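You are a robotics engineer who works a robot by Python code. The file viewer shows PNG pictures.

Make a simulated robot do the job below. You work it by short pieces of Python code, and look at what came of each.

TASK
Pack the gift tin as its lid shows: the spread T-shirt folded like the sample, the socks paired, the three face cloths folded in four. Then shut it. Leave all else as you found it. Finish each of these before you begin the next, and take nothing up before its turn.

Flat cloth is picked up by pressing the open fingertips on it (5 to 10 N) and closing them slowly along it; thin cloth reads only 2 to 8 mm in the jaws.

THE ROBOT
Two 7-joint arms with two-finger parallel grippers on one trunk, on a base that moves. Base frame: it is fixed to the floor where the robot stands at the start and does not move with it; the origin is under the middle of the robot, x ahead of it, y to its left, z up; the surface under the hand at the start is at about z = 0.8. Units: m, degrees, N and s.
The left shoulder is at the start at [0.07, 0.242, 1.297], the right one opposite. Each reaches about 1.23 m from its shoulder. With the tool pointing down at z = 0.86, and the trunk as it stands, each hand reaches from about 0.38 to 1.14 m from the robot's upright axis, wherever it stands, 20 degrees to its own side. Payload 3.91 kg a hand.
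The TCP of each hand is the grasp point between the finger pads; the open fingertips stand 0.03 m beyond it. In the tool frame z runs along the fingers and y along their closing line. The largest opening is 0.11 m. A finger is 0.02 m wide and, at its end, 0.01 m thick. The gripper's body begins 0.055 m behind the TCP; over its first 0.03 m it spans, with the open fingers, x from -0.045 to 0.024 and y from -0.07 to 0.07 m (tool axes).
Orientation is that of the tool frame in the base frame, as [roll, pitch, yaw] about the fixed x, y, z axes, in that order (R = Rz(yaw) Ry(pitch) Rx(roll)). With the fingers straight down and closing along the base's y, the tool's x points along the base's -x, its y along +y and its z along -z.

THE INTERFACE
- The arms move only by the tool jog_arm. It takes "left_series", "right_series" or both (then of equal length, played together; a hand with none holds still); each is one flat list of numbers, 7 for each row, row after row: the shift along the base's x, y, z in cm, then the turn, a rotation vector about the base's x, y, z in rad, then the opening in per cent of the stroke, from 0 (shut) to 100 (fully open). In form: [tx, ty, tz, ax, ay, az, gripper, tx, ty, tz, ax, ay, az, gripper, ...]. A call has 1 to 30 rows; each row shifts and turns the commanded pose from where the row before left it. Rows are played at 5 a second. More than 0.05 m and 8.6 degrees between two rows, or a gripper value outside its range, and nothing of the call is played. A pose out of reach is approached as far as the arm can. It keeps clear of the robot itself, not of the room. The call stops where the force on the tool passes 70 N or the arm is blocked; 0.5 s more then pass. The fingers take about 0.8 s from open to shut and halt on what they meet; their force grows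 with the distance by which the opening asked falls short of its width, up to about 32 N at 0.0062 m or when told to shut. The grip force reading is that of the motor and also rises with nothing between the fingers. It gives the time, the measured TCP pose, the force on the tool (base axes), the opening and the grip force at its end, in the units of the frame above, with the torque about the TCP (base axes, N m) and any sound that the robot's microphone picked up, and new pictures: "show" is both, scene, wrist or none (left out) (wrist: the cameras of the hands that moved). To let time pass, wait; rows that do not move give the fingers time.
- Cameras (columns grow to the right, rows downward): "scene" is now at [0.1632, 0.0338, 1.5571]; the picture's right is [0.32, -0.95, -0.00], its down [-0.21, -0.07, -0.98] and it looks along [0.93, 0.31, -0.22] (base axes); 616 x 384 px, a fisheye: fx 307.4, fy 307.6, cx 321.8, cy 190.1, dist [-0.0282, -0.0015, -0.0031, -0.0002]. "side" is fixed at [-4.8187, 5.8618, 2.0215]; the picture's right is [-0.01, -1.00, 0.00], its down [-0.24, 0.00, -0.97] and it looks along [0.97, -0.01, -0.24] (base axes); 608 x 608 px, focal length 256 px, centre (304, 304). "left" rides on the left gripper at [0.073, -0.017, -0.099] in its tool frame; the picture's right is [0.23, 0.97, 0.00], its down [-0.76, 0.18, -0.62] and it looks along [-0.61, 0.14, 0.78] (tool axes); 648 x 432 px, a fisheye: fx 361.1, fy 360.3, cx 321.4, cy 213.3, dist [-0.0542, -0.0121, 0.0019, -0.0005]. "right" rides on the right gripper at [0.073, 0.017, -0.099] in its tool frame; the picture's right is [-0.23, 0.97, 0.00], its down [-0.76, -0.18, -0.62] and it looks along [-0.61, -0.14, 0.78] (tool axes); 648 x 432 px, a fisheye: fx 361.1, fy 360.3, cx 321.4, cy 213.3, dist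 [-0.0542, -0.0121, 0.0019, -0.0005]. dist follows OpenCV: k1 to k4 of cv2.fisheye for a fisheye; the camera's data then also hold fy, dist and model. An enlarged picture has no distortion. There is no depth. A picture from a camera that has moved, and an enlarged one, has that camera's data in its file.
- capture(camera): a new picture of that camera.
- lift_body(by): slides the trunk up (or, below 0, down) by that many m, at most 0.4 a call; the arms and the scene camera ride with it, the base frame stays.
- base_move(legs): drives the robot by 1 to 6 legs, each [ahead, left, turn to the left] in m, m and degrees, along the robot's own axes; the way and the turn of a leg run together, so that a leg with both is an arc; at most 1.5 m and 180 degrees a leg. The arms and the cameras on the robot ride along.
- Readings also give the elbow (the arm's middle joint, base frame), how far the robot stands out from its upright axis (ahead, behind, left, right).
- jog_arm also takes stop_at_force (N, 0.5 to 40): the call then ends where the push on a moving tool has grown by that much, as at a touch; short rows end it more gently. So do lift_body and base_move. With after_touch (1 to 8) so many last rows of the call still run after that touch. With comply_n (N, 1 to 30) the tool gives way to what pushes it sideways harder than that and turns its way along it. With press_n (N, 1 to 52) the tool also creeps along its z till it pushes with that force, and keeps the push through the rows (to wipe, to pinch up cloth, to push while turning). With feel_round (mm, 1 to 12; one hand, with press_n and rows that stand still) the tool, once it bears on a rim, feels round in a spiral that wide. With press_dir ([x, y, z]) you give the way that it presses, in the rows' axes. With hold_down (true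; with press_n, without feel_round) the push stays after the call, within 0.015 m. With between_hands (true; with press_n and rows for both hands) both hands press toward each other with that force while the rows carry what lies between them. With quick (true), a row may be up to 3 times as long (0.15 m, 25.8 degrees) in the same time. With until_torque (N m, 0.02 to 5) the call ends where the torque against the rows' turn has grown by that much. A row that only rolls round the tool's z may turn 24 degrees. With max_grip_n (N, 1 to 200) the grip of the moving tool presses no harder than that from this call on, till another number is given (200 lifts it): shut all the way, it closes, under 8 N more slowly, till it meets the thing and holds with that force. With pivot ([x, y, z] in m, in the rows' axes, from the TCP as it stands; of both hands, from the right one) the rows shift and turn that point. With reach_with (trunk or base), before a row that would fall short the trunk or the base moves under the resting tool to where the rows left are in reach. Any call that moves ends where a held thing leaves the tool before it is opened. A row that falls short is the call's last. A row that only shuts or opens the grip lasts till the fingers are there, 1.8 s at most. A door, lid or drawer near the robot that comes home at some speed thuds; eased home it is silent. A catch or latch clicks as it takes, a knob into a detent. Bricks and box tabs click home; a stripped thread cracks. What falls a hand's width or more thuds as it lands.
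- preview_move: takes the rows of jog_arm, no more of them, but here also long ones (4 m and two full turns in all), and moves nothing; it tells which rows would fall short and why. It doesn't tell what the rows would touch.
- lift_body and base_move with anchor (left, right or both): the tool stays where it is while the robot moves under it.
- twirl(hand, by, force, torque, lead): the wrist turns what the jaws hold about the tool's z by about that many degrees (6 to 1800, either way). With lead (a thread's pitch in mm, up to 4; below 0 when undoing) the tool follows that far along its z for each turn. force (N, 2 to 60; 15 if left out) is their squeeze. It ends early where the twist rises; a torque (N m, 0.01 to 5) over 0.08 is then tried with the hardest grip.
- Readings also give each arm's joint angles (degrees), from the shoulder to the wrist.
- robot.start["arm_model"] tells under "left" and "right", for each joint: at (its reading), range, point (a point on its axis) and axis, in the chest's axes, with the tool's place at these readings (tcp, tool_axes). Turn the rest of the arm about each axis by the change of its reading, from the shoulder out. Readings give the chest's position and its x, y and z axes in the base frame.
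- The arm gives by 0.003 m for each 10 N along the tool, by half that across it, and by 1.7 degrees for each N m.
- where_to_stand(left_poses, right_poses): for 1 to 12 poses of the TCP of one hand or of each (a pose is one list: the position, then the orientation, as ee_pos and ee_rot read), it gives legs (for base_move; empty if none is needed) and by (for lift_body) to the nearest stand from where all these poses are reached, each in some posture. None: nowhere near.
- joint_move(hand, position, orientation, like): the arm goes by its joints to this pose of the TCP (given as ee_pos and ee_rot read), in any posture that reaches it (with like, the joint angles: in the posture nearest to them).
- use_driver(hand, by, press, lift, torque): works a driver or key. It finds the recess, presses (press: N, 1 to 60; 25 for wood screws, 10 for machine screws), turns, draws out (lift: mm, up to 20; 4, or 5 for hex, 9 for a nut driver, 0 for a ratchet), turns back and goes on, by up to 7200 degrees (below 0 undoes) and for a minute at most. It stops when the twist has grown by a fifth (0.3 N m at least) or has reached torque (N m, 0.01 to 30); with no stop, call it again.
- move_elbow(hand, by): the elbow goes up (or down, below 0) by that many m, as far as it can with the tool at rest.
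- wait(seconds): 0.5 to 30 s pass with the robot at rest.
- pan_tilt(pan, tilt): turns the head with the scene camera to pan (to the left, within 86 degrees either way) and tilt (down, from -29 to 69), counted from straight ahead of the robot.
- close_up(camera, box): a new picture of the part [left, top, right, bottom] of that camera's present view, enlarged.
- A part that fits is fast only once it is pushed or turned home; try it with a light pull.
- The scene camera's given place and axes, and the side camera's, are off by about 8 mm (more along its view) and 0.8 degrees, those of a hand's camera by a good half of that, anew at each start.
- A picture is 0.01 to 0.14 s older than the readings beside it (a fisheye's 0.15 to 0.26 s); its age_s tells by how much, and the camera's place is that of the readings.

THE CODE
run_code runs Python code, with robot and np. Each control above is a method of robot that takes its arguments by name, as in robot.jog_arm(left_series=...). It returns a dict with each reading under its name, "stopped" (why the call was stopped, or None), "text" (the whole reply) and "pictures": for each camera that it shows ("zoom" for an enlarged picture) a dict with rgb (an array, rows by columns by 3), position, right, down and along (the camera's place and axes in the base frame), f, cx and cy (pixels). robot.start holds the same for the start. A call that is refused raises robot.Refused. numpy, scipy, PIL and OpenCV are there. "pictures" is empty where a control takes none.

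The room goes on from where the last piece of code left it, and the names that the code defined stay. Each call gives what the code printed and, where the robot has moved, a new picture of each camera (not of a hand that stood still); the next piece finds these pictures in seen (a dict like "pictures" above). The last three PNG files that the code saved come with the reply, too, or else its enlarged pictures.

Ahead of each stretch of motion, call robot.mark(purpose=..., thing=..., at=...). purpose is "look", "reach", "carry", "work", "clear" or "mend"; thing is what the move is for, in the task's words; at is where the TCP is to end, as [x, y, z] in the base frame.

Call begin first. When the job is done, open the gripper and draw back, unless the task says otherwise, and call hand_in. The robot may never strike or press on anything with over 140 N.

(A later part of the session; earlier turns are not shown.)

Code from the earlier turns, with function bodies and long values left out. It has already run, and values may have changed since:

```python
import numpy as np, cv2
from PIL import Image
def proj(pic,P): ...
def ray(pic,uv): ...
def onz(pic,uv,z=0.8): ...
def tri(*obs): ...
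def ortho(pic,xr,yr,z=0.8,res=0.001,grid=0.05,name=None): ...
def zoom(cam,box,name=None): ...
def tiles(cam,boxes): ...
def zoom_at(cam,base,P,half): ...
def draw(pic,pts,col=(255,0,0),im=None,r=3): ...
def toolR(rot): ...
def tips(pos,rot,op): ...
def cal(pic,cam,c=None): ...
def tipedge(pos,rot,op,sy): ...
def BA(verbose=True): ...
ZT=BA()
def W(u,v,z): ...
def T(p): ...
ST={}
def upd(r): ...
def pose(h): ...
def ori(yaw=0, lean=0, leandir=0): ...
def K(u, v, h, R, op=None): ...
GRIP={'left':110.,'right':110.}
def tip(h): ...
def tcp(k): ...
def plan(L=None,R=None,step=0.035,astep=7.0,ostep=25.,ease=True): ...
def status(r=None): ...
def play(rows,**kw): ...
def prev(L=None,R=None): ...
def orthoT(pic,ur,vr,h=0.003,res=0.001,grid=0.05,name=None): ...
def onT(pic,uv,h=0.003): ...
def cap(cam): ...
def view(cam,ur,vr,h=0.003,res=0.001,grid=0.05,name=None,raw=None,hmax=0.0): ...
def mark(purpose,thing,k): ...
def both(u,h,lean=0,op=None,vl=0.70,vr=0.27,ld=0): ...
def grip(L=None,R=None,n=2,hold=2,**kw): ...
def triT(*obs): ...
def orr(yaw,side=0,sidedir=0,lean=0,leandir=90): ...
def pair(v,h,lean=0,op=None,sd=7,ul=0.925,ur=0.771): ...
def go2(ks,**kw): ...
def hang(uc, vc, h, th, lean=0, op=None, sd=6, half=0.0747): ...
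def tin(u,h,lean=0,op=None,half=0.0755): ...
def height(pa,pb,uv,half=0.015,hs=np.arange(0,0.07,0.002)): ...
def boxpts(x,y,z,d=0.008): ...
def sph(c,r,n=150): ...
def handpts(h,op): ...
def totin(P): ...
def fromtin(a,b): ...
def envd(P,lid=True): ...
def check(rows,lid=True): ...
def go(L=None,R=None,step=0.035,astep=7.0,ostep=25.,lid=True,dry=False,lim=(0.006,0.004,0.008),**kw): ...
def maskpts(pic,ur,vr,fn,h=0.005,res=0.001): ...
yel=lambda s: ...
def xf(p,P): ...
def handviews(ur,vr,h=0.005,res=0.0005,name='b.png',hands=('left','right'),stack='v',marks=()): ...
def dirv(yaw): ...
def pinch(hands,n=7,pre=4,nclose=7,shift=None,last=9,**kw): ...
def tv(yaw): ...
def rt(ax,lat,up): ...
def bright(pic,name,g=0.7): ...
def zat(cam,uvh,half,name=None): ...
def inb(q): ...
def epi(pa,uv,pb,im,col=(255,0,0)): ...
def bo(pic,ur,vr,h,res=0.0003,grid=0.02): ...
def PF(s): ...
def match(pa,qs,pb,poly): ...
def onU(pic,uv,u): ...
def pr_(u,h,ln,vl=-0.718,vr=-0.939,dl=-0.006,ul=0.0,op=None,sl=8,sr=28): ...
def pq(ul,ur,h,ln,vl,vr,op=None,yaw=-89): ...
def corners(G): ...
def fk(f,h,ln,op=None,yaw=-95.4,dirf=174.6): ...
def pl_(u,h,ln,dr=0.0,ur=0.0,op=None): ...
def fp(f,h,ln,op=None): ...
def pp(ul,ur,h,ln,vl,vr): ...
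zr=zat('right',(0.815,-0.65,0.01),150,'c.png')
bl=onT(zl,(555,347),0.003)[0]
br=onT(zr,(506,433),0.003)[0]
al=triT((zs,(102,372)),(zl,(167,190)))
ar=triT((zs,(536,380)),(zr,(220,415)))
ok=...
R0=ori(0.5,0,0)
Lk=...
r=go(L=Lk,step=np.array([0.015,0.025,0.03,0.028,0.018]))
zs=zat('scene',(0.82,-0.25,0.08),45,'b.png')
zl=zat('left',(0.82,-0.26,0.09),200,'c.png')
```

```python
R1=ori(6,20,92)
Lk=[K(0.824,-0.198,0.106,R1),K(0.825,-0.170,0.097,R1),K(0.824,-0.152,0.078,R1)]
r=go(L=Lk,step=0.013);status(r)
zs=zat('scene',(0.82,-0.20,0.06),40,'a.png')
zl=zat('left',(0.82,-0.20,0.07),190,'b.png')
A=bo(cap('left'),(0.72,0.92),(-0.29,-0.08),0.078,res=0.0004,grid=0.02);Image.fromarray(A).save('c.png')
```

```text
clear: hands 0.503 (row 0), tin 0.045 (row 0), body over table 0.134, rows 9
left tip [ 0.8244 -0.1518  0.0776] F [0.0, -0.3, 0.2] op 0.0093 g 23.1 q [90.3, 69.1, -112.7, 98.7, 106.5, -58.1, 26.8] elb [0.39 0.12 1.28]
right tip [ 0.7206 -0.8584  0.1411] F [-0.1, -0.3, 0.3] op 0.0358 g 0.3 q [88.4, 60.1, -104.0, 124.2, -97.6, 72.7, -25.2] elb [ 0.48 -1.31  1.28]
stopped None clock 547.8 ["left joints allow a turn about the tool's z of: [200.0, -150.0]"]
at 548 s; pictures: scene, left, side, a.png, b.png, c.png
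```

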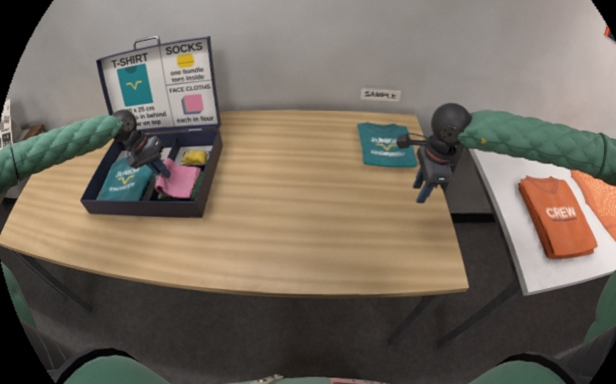

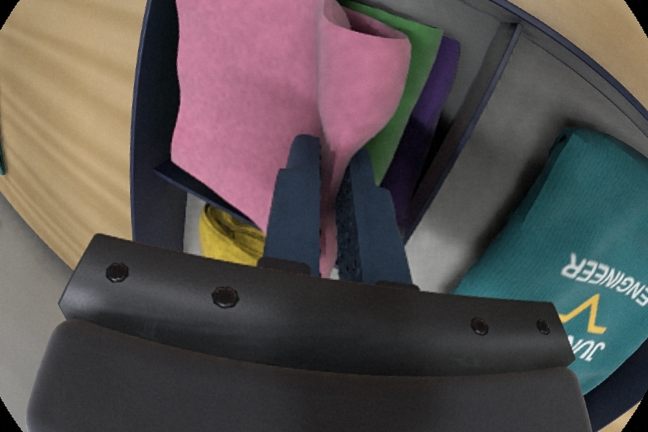

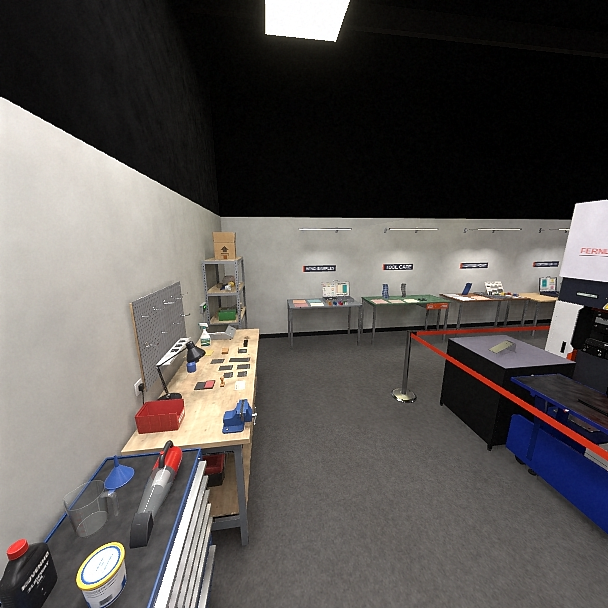

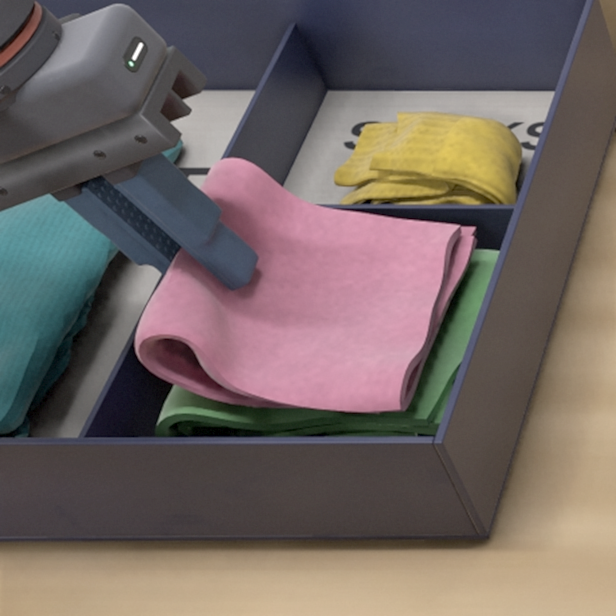

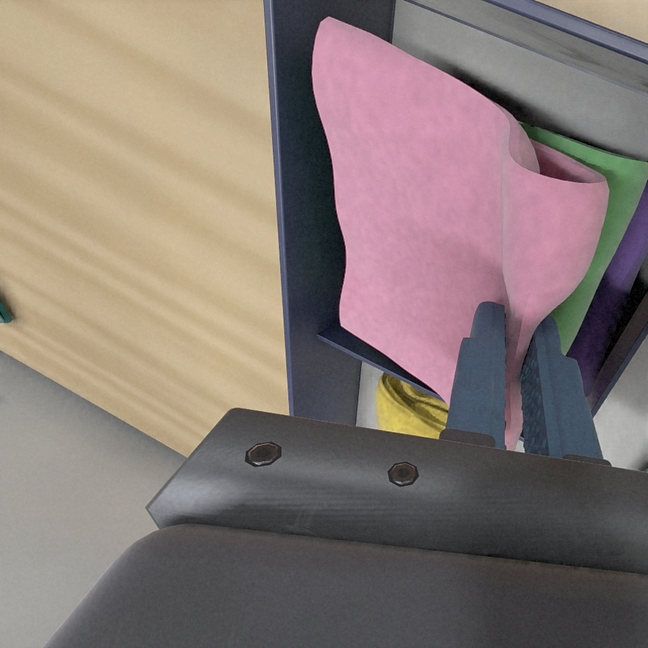

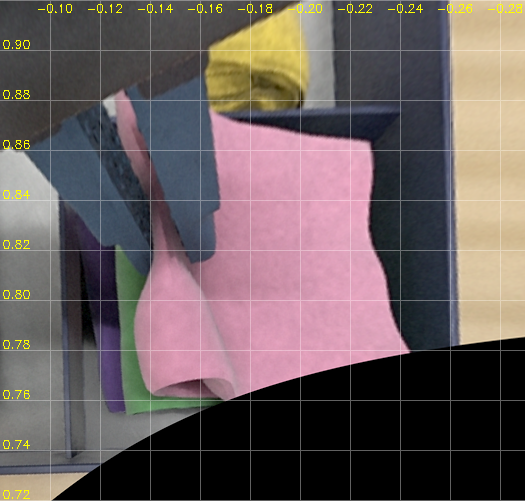

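```python
mark('clear','pink face cloth',K(0.82,-0.13,0.16,ori(-20,3,92)))
Lk=[K(0.824,-0.149,0.075,ori(6,20,92),32),K(0.824,-0.136,0.11,ori(6,16,92),36),K(0.822,-0.13,0.16,ori(-20,3,92),40)]
r=go(L=Lk,step=np.array([0.01,0.012,0.022]),ostep=7);status(r)
zs=zat('scene',(0.82,-0.19,0.06),38,'a.png')
zl=zat('left',(0.82,-0.19,0.07),140,'b.png')
```

```text
clear: hands 0.575 (row 13), tin 0.026 (row 5), body over table 0.131, rows 14
left tip [ 0.8218 -0.1304  0.1605] F [-0.4, -0.1, 0.0] op 0.0396 g 0.2 q [99.0, 69.4, -113.0, 104.6, 91.5, -72.8, 13.9] elb [0.39 0.12 1.32]
right tip [ 0.7206 -0.8585  0.1411] F [-0.1, -0.3, 0.3] op 0.0358 g 0.1 q [88.4, 60.1, -104.0, 124.2, -97.5, 72.7, -25.2] elb [ 0.48 -1.31  1.28]
stopped None clock 551.0 ["left joints allow a turn about the tool's z of: [180.0, -150.0]"]
at 551 s; pictures: scene, left, side, a.png, b.png
```

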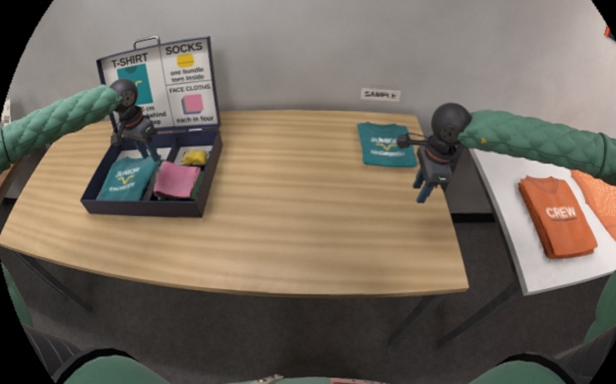

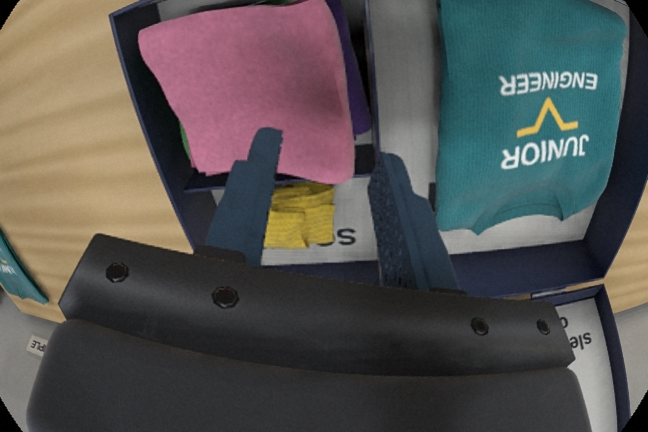

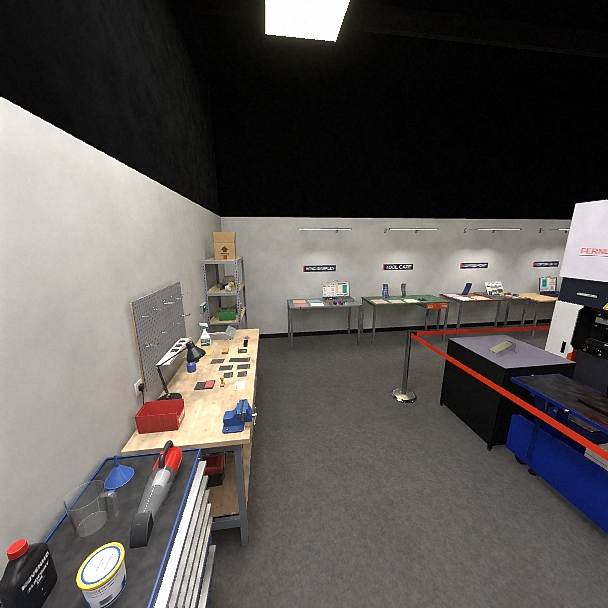

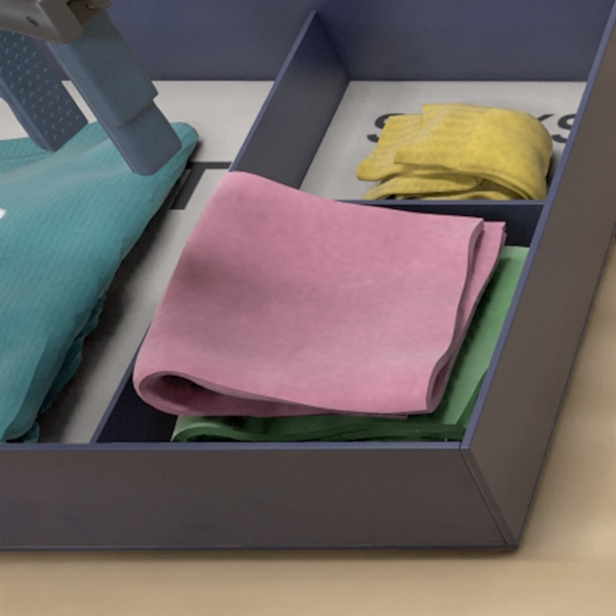

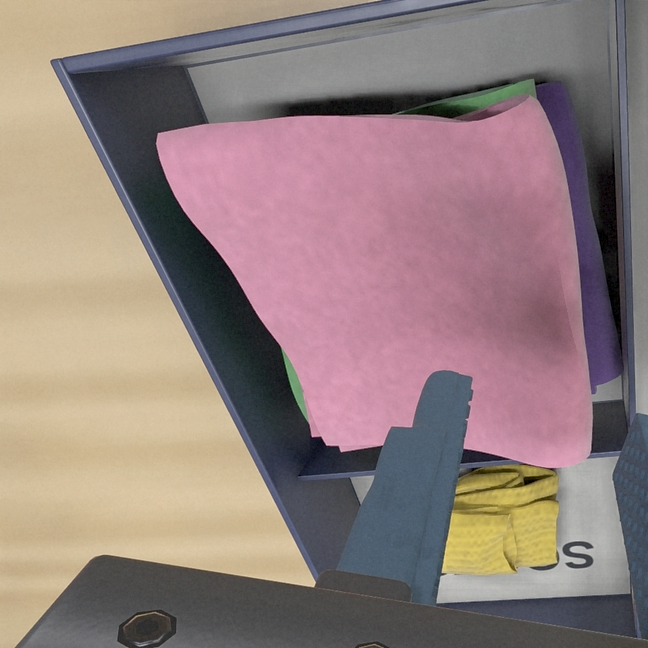

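```python
print('near R',triT((zs,(429,408)),(zl,(158,134))))
print('near L',triT((zs,(135,383)),(zl,(533,97))))
print('far L',triT((zs,(232,174)),(zl,(586,460))))
print('far R',triT((zs,(476,220)),(zl,(326,443))))
match(zs,[(170,371),(200,382),(260,396),(330,406)],zl,[(527,99),(495,116),(470,121),(420,116),(350,115),(290,116),(220,123),(160,133)])
z1=zat('scene',(1.08,-0.04,0.25),75,'a.png')
z2=zat('scene',(1.11,-0.04,0.41),24,'b.png')
z3=zat('left',(1.06,0.16,0.12),70,'c.png')
```

```text
near R (array([ 0.7566, -0.2514,  0.0716]), array([0.0018, 0.0018]))
near L (array([ 0.7591, -0.1297,  0.0819]), array([0.0017, 0.0017]))
far L (array([ 0.8876, -0.1218,  0.0805]), array([0.0028, 0.0028]))
far R (array([ 0.8753, -0.2367,  0.0686]), array([0.0006, 0.0006]))
(170, 371) [461. 120.] (array([ 0.7605, -0.149 ,  0.0902]), array([0.0001, 0.0001]))
(200, 382) [424. 116.] (array([ 0.7588, -0.1603,  0.0855]), array([0., 0.]))
(260, 396) [349. 115.] (array([ 0.7566, -0.1839,  0.0797]), array([0.0001, 0.0001]))
(330, 406) [261. 119.] (array([ 0.7547, -0.2128,  0.0762]), array([0., 0.]))
at 551 s; pictures: a.png, b.png, c.png
```

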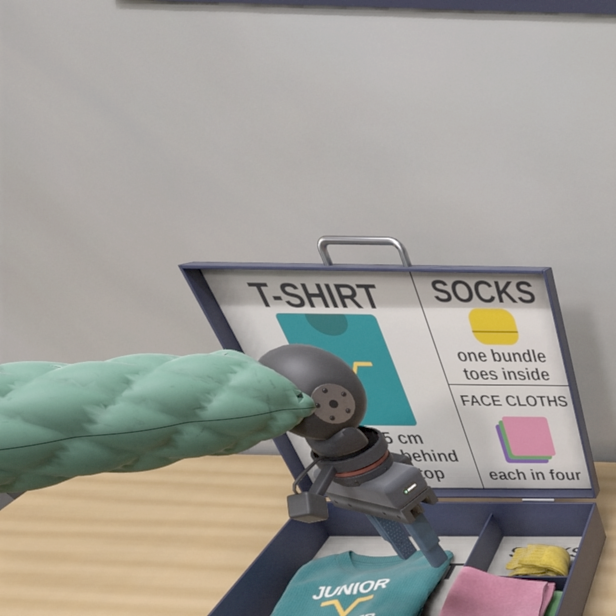

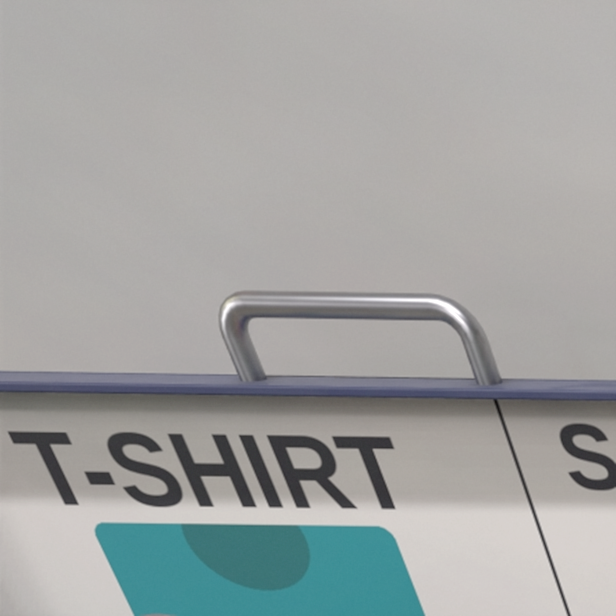

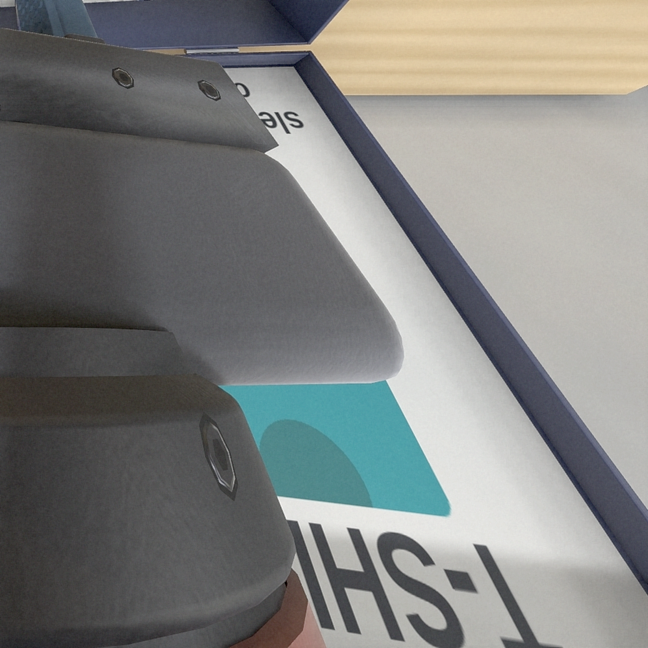

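```python
zA=z2;zA1=z1
zAh=zat('scene',(1.055,-0.17,0.078),30,'a.png')
def arc(phi,Rb=0.355,off=0.011,b=-0.2285,H=(0.323,0.077)):
    # phi: lid angle from shut (deg); bar centre in table coordinates
    p=np.radians(phi);a=H[0]-Rb*np.cos(p)+off*np.sin(p);h=H[1]+Rb*np.sin(p)+off*np.cos(p)
    uv=fromtin(a,b);return np.array([uv[0],uv[1],h])
print(arc(102),arc(0),proj(zA,W(*(arc(102)+[0,0,ZT]))))
poses=[]
for phi,ln in((102,10),(80,20),(60,30),(40,40),(20,50),(0,55)):
    Rr=ori(-88.2,ln,181.8);P=arc(phi);c=W(P[0],P[1],ZT+P[2])-Rr.apply([0,0,0.015])
    poses.append([float(x) for x in np.r_[c,Rr.as_euler('xyz',degrees=True)]])
print(robot.where_to_stand(left_poses=poses)['text'])
```

```text
[ 1.13704452 -0.03158522  0.42195537] [ 0.69769315 -0.04539239  0.088     ] [[343.05976669 290.43418068]]
legs: [[0.15, 0.0, 0.0]]
by: 0.0
at 551 s; pictures: scene, side, a.png
```

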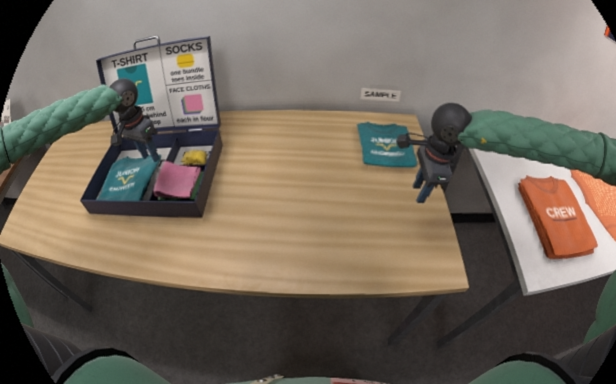

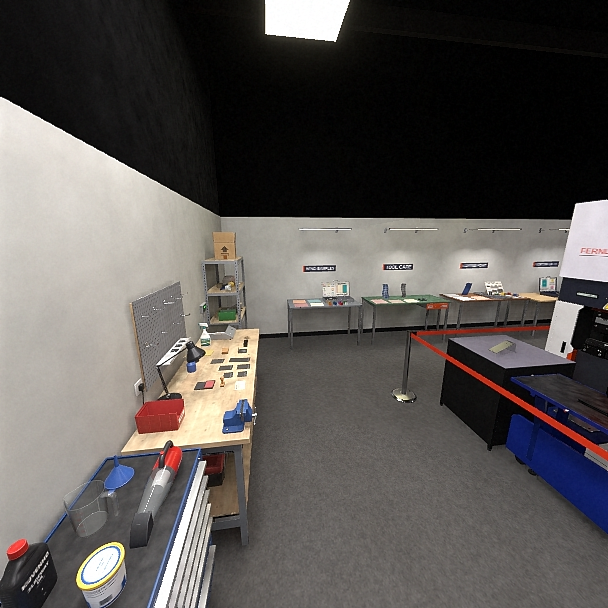

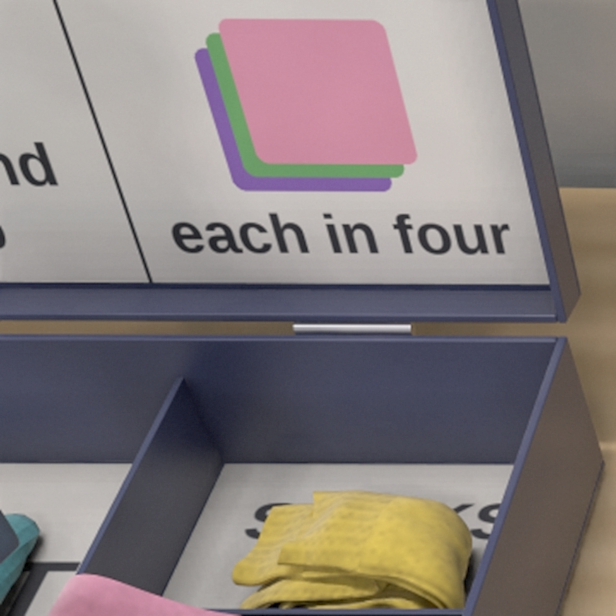

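```python
import inspect
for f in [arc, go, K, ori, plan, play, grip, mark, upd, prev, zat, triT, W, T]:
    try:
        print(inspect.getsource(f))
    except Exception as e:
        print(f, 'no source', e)
print(ST.keys() if isinstance(ST,dict) else ST)
print(tip('left'), tip('right'))
p=cap('scene')
from PIL import Image
Image.fromarray(p['rgb']).resize((1232,768)).save('s.png')
p2=cap('side')
Image.fromarray(p2['rgb']).save('side.png')
```

```text
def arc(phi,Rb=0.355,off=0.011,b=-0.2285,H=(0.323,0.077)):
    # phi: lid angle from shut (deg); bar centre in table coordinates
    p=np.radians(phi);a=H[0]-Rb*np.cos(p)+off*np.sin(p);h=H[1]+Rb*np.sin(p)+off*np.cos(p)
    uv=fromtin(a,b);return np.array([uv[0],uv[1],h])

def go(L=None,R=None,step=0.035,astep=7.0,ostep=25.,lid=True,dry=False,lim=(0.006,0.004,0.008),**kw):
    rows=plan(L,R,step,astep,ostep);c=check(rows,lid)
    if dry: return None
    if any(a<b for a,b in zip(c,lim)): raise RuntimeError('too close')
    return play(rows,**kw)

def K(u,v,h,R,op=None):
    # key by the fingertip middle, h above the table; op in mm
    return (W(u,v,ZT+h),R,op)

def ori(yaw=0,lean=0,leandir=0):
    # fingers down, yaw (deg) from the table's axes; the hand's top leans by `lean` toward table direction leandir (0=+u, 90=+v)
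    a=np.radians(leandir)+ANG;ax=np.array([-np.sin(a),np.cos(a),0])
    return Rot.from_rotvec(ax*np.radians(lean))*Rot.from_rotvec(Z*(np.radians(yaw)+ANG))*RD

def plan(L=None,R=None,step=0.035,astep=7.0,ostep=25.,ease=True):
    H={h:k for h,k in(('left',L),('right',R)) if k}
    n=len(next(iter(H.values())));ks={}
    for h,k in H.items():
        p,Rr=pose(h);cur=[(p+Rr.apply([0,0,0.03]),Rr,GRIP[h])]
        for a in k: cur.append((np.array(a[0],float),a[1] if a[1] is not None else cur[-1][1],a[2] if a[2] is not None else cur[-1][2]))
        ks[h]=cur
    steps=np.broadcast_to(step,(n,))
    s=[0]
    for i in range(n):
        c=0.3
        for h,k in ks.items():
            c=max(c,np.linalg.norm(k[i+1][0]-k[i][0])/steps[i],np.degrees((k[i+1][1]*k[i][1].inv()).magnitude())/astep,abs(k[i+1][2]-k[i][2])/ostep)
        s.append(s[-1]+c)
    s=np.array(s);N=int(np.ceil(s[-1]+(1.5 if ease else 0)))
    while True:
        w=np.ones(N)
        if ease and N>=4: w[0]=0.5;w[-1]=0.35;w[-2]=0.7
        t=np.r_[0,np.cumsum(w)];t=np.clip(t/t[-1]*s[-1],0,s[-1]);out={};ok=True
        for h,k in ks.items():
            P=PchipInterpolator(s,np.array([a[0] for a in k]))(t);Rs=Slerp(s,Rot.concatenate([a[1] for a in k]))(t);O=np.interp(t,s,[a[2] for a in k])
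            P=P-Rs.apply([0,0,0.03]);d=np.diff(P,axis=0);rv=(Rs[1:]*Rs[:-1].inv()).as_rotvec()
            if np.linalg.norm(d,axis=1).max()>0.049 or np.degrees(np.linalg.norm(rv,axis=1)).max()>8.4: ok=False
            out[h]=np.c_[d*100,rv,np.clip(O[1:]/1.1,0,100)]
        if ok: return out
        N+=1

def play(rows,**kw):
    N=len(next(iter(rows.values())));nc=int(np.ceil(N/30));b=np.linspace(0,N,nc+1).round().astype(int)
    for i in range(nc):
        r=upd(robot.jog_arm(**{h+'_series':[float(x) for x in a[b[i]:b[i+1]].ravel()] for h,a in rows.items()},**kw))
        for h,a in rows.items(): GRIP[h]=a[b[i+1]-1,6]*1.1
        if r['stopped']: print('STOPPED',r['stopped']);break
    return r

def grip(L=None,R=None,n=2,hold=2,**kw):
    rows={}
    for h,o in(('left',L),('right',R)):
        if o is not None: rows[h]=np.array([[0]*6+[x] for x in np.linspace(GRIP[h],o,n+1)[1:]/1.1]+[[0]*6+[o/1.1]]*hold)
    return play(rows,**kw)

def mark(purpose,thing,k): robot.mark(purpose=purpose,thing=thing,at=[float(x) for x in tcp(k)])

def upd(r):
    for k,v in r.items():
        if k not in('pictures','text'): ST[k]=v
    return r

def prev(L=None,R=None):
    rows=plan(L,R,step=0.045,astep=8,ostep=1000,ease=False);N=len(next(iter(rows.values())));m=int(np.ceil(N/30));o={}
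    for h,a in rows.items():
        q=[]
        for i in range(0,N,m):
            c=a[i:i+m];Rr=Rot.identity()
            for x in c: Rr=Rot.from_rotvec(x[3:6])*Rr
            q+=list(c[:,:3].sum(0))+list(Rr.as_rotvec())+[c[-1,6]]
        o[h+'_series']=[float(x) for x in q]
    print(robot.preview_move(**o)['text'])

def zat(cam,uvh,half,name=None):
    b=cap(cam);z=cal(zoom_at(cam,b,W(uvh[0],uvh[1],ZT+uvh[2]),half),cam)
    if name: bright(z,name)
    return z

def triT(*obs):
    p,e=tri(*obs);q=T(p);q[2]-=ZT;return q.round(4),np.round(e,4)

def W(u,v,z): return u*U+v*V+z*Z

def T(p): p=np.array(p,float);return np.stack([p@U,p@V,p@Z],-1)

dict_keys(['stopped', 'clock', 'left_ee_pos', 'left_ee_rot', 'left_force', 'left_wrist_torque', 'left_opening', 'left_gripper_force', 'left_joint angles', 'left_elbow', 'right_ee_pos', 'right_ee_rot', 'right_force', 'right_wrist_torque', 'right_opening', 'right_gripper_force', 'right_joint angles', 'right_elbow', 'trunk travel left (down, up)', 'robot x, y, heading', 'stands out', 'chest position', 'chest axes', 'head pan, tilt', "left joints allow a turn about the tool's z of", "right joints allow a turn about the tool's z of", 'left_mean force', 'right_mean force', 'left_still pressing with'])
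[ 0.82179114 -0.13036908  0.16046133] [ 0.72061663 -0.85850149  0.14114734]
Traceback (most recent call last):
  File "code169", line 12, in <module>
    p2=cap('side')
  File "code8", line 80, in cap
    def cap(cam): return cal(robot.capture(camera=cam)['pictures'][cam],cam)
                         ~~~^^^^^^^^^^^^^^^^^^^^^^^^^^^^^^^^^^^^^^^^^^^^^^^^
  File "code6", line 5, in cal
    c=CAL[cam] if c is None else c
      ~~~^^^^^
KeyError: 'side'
at 551 s; pictures: s.png
```

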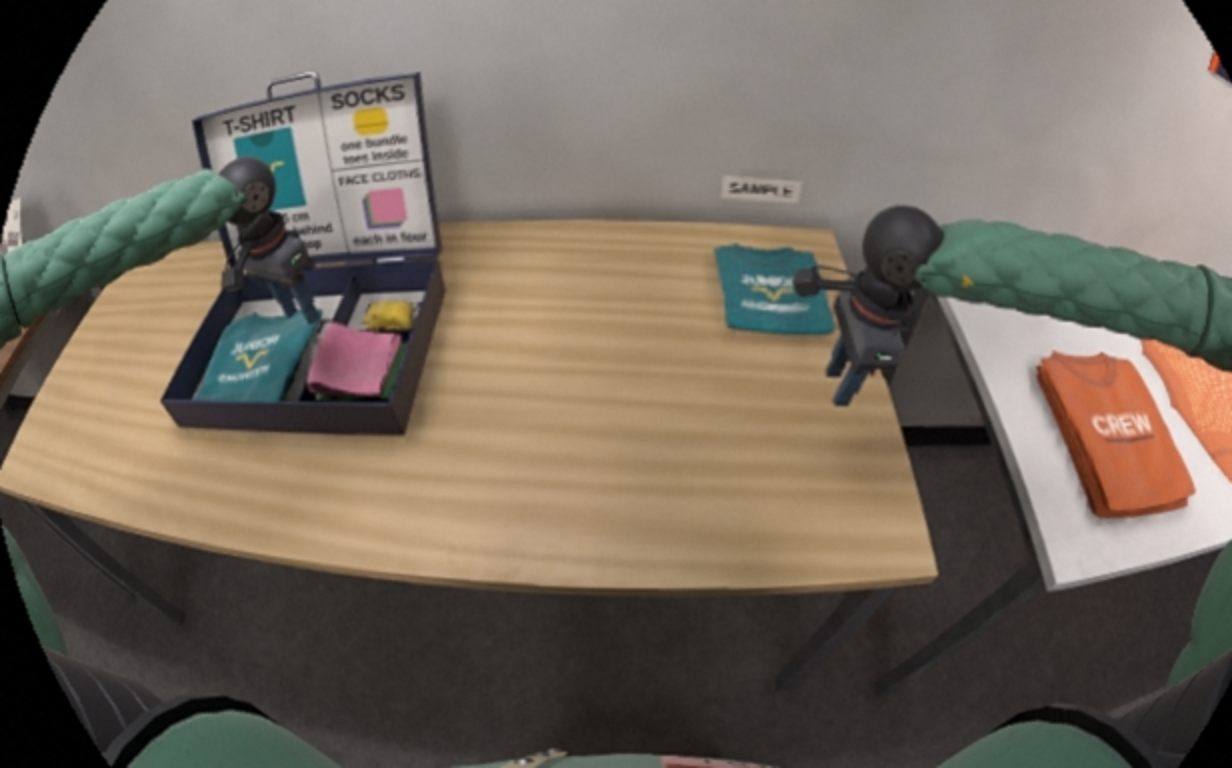

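```python
for k in ['robot x, y, heading','stands out','trunk travel left (down, up)','chest position','left_joint angles','left_elbow']: print(k,ST[k])
def leanof(phi): return np.interp(phi,[0,102],[55,15])
def fk(phi,lean,depth=0.02,op=None):
    c=arc(phi);R=ori(-88.2,lean,181.8);z=T(R.apply([0,0,1]))
    t=c+z*depth
    return K(t[0],t[1],t[2],R,op)
poses=[]
for phi in [102,80,60,40,20,0]:
    k=fk(phi,leanof(phi));print(phi,arc(phi).round(3))
    poses.append([float(x) for x in tcp(k)]+[float(x) for x in k[1].as_euler('xyz',degrees=True)])
print(robot.where_to_stand(left_poses=poses)['text'])
z=zat('scene',(0.88,-0.045,0.06),85,'z1.png')
```

```text
robot x, y, heading [0.1811, -0.5932, 7.4]
stands out [0.78, 0.27, 0.83, 0.78]
trunk travel left (down, up) [-0.742, 0.198]
chest position [0.1934, -0.5933, 1.2957]
left_joint angles [99.0, 69.4, -113.0, 104.6, 91.5, -72.8, 13.9]
left_elbow [0.372, 0.174, 1.317]
102 [ 1.137 -0.032  0.422]
80 [ 1.002 -0.036  0.429]
60 [ 0.885 -0.04   0.39 ]
40 [ 0.788 -0.043  0.314]
20 [ 0.723 -0.045  0.209]
0 [ 0.698 -0.045  0.088]
legs: [[0.15, 0.0, 0.0]]
by: 0.0
at 551 s; pictures: scene, side, z1.png
```

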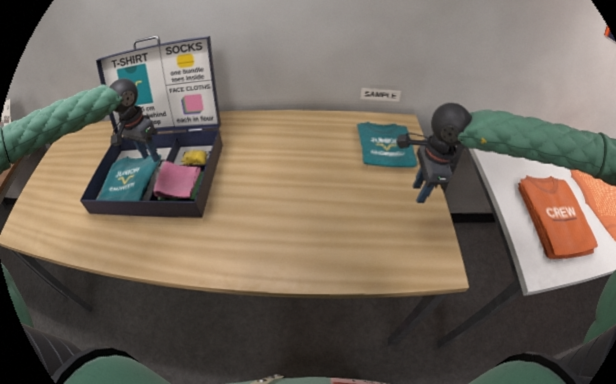

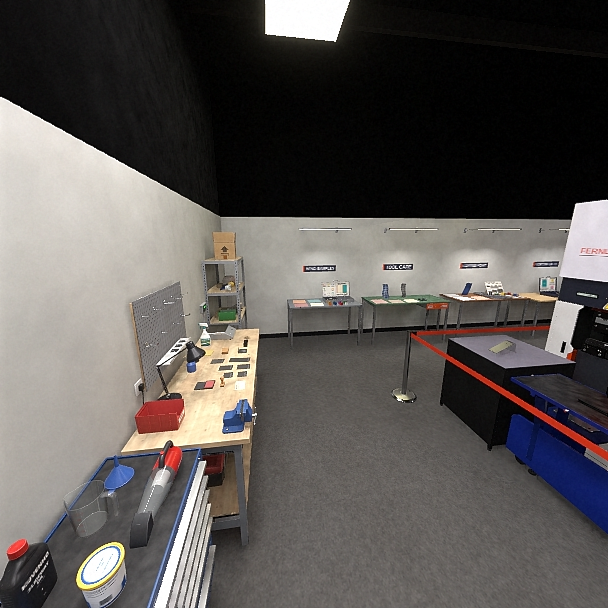

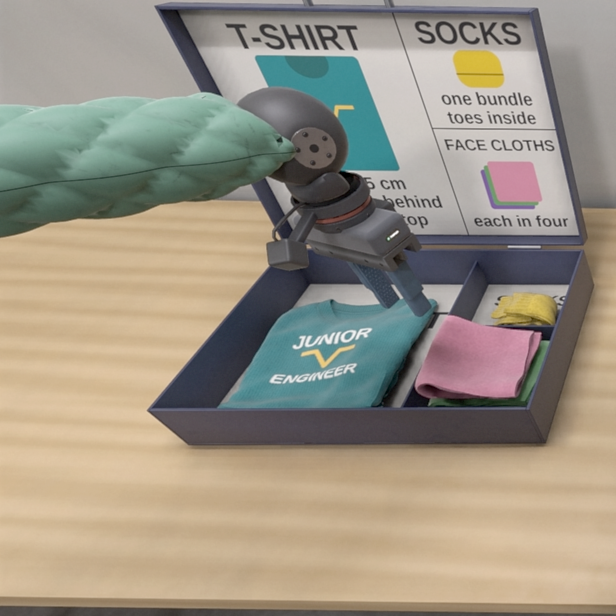

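```python
def posesfor(dv,du=0,pre=True):
    out=[]
    ks=[fk(102,15,-0.05)]+[fk(phi,leanof(phi)) for phi in [102,80,60,40,20,0]]+[fk(0,55,-0.06)]
    for k in ks:
        p=np.array(tcp(k))-W(du,dv,0)
        out.append([float(x) for x in p]+[float(x) for x in k[1].as_euler('xyz',degrees=True)])
    return out
for dv in [0.1,0.15,0.2,0.25,0.3,0.35,0.4]:
    print(dv,robot.where_to_stand(left_poses=posesfor(dv))['text'].replace('\n',' '))
print(robot.start['arm_model']['left'])
```

```text
0.1 legs: [[0.15, -0.075, 0.0]] by: 0.0
0.15 legs: [[0.075, 0.075, 0.0]] by: 0.1
0.2 legs: [[0.075, 0.0, 0.0]] by: 0.1
0.25 legs: [[0.075, 0.0, 0.0]] by: 0.1
0.3 legs: [[0.075, 0.0, 0.0]] by: 0.1
0.35 legs: [[0.075, 0.0, 0.0]] by: 0.1
0.4 legs: [[0.075, 0.0, 0.0]] by: 0.1
{'at': [95.37, 60.03, -81.48, 98.02, 94.23, -102.27, 38.62], 'range': [[-66.0, 170.0], [-23.0, 147.0], [-147.0, 147.0], [2.0, 144.0], [-164.0, 164.0], [-115.0, 115.0], [-172.0, 172.0]], 'point': [[0.0575, 0.1549, 0.0014], [0.0575, 0.2416, 0.0015], [0.1381, 0.3821, 0.01], [0.3573, 0.6917, 0.0385], [0.5012, 0.6235, 0.0777], [0.7589, 0.4163, 0.1544], [0.7599, 0.4164, 0.0994]], 'axis': [[0.0, -1.0, -0.0007], [-0.1033, -0.0007, 0.9947], [-0.4969, -0.8662, -0.0522], [0.2298, -0.0733, -0.9705], [-0.7593, 0.6103, -0.2259], [-0.6241, -0.7812, -0.0127], [-0.0187, -0.0013, 0.9998]], 'slides': [False, False, False, False, False, False, False], 'tcp': [0.7624, 0.4166, -0.0356], 'tool_axes': [[-0.9998, 0.0001, -0.0187], [0.0001, 1.0, 0.0013], [0.0187, 0.0013, -0.9998]]}
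at 551 s; pictures: scene, side
```

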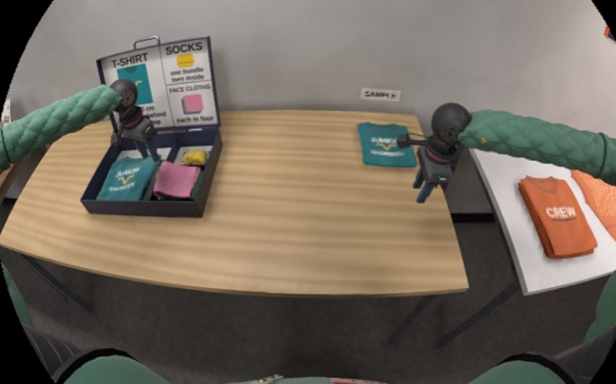

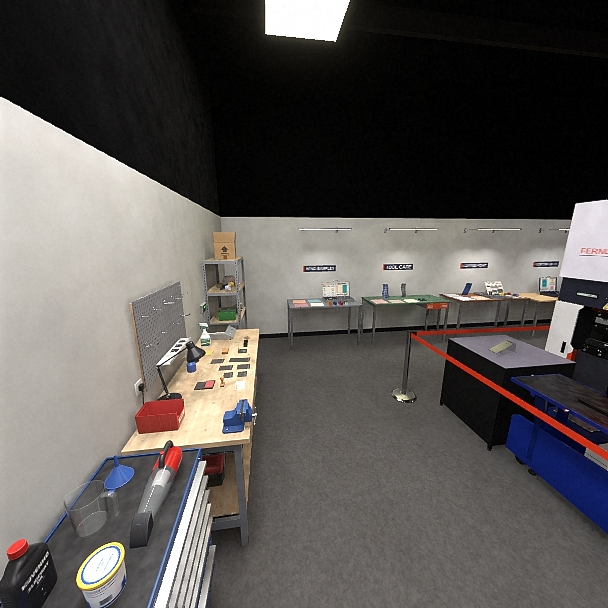

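```python
def ps(k,dv,du=0):
    p=np.array(tcp(k))-W(du,dv,0)
    return [float(x) for x in p]+[float(x) for x in k[1].as_euler('xyz',degrees=True)]
for dv in [0.25]:
  for phi,lean,dep in [(102,15,-0.05),(102,15,0.02),(102,25,-0.05),(102,25,0.02),(102,35,-0.05),(102,35,0.02),(102,45,-0.05),(80,25,.02),(60,35,.02),(40,42,.02),(20,50,.02),(0,55,.02),(0,55,-0.06),(0,45,-0.06),(0,35,-0.06),(0,65,-0.06)]:
    print(dv,phi,lean,dep,robot.where_to_stand(left_poses=[ps(fk(phi,lean,dep),dv)])['text'].replace('\n',' '))
```

```text
0.25 102 15 -0.05 legs: [[0.075, 0.0, 0.0]] by: 0.1
0.25 102 15 0.02 legs: [[0.15, 0.0, 0.0]] by: 0.0
0.25 102 25 -0.05 legs: [[0.075, 0.0, 0.0]] by: 0.0
0.25 102 25 0.02 legs: [[0.075, 0.0, 0.0]] by: 0.0
0.25 102 35 -0.05 legs: [] by: 0.0
0.25 102 35 0.02 legs: [[0.075, 0.0, 0.0]] by: 0.0
0.25 102 45 -0.05 legs: [] by: 0.0
0.25 80 25 0.02 legs: [] by: 0.0
0.25 60 35 0.02 legs: [] by: 0.0
0.25 40 42 0.02 legs: [] by: 0.0
0.25 20 50 0.02 legs: [] by: 0.0
0.25 0 55 0.02 legs: [] by: 0.0
0.25 0 55 -0.06 legs: [] by: 0.1
0.25 0 45 -0.06 legs: [] by: 0.1
0.25 0 35 -0.06 legs: [] by: 0.0
0.25 0 65 -0.06 legs: [] by: 0.0
at 551 s; pictures: scene, side
```

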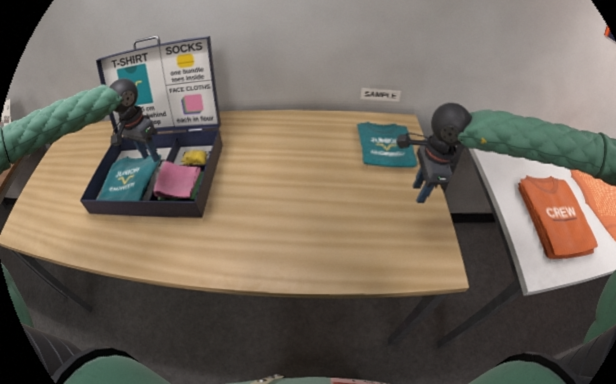

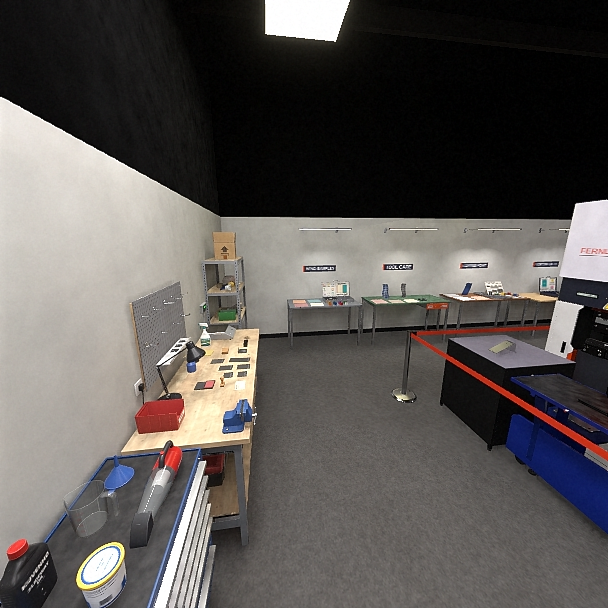

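```python
def sh(k,dv,du=0): return (k[0]-W(du,dv,0),k[1],k[2])
for dv,du,l0 in [(0.25,0,15),(0.25,0,25),(0.25,0.04,20),(0.15,0.04,25),(0.0,0,30),(0.1,0,30)]:
    print('----',dv,du,l0)
    lo=lambda phi: np.interp(phi,[0,102],[55,l0])
    ks=[fk(102,l0,-0.06,40)]+[fk(phi,lo(phi),0.02,40) for phi in [102,80,60,40,20,0]]+[fk(0,55,-0.06,40)]
    prev([sh(k,dv,du) for k in ks],None)
```

```text
---- 0.25 0 15
left hand would fall short: row 29 (row 29: joint 4 at its end (1 is at the shoulder); short by 0.006 m and 0.0 degrees; the last pose is in reach with the trunk moved by 0.05 m; with reach_with the robot looks for a place from which the rows are in reach)
---- 0.25 0 25
left hand would fall short: row 28 (row 28: joint 4 at its end (1 is at the shoulder); short by 0.006 m and 0.0 degrees; the last pose is in reach with the trunk moved by 0.05 m; with reach_with the robot looks for a place from which the rows are in reach)
---- 0.25 0.04 20
left hand would fall short: row 28, 29 (row 28: joint 4 at its end (1 is at the shoulder); short by 0.004 m and 0.0 degrees; the last pose is in reach with the trunk moved by 0.05 m; with reach_with the robot looks for a place from which the rows are in reach)
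---- 0.15 0.04 25
left hand would fall short: row 27 (row 27: joint 4 at its end (1 is at the shoulder); short by 0.004 m and 0.0 degrees; the last pose is in reach with the trunk moved by 0.05 m; with reach_with the robot looks for a place from which the rows are in reach)
---- 0.0 0 30
every row is in reach
---- 0.1 0 30
every row is in reach
at 551 s; pictures: scene, side
```

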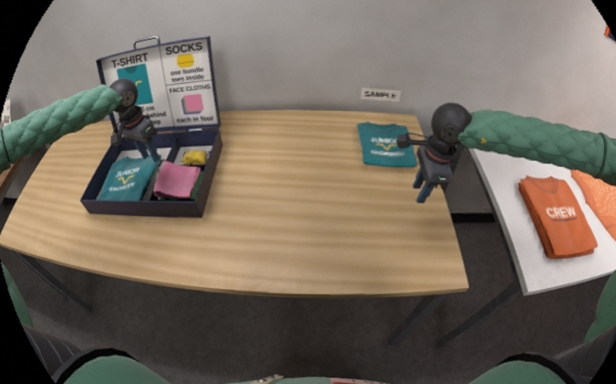

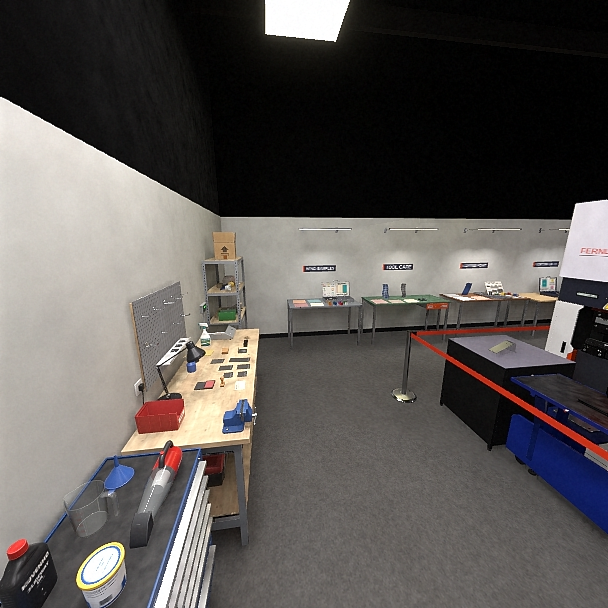

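```python
for dv,du,l0 in [(0,0,20),(0,0,25),(0,-0.015,25),(0,-0.015,30)]:
    print('----',dv,du,l0)
    lo=lambda phi: np.interp(phi,[0,102],[55,l0])
    ks=[fk(102,l0,-0.06,40)]+[fk(phi,lo(phi),0.02,40) for phi in [102,80,60,40,20,0]]+[fk(0,55,-0.06,40)]
    prev([sh(k,dv,du) for k in ks],None)
pl=cap('left');bright(pl,'l.png')
hz=fromtin(0.323,-0.37)
zl=zat('left',(hz[0],hz[1],0.077),70,'zl.png')
zs=zat('scene',(hz[0],hz[1],0.077),28,'zs.png')
```

```text
---- 0 0 20
every row is in reach
---- 0 0 25
every row is in reach
---- 0 -0.015 25
every row is in reach
---- 0 -0.015 30
every row is in reach
at 551 s; pictures: scene, side, l.png, zl.png, zs.png
```

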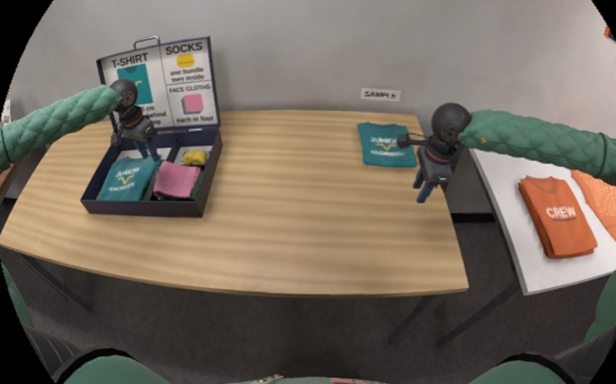

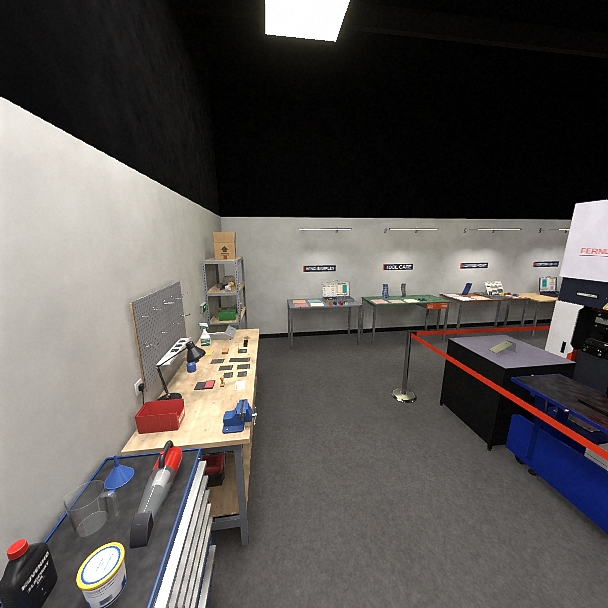

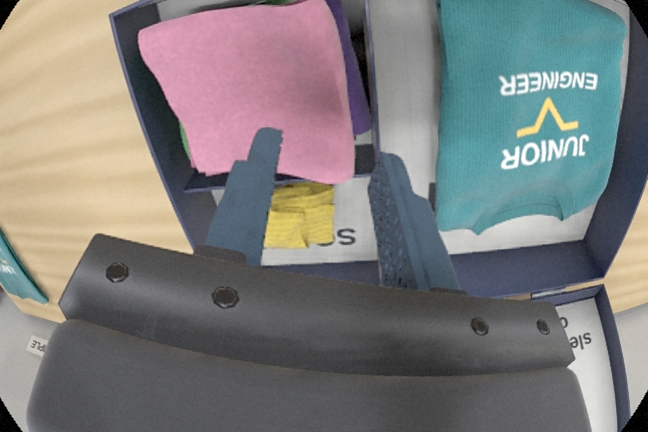

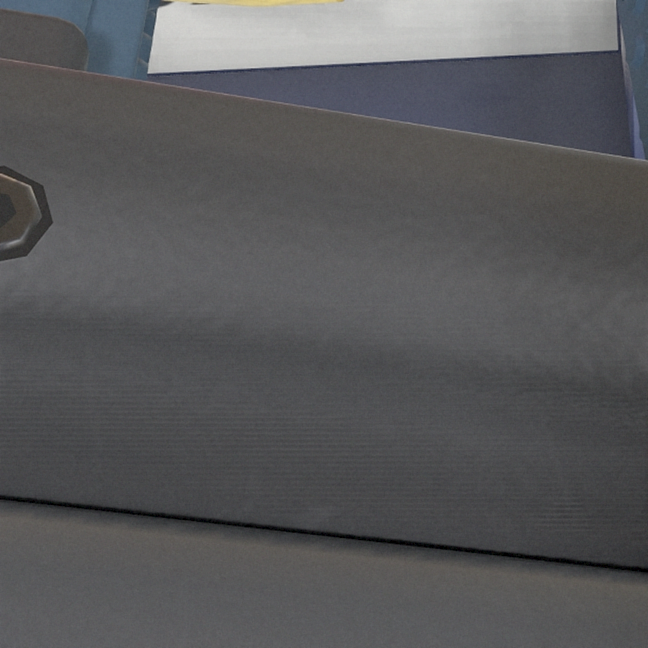

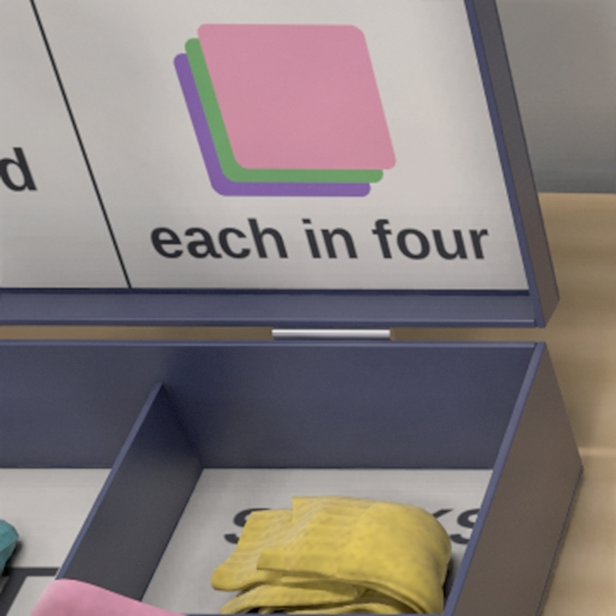

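```python
R0=ori(-88.2,22,181.8)
kp=fk(102,22,-0.055,36)
print(T(kp[0])-[0,0,ZT])
path=[K(0.89,-0.10,0.30,ori(-50,10,170),40),K(1.02,-0.055,0.455,ori(-80,20,180),38),kp]
go(L=path,dry=True);prev(path,None)
mark('reach','lid handle of the gift tin',kp)
r=go(L=path,step=0.04);status(r)
pl=cap('left');bright(pl,'l.png')
c=arc(102)
zl=zat('left',c,110,'zl.png')
zs=zat('scene',c,32,'zs.png')
```

```text
[ 1.11645133 -0.03223239  0.47295048]
clear: hands 0.577 (row 0), tin 0.077 (row 14), body over table 0.258, rows 15
every row is in reach
clear: hands 0.577 (row 0), tin 0.077 (row 13), body over table 0.257, rows 14
left tip [ 1.116  -0.0314  0.4731] F [-0.5, 0.0, -0.2] op 0.0366 g 0.1 q [109.0, 50.1, -101.8, 61.7, 94.1, -76.2, -76.9] elb [0.53 0.02 1.41]
right tip [ 0.7203 -0.8586  0.1414] F [0.1, -0.2, 0.4] op 0.0358 g 0.1 q [88.4, 60.3, -104.0, 124.5, -97.7, 72.7, -25.0] elb [ 0.47 -1.31  1.28]
stopped None clock 554.3 ["left joints allow a turn about the tool's z of: [90.0, -250.0]"]
at 554 s; pictures: scene, left, side, l.png, zl.png, zs.png
```

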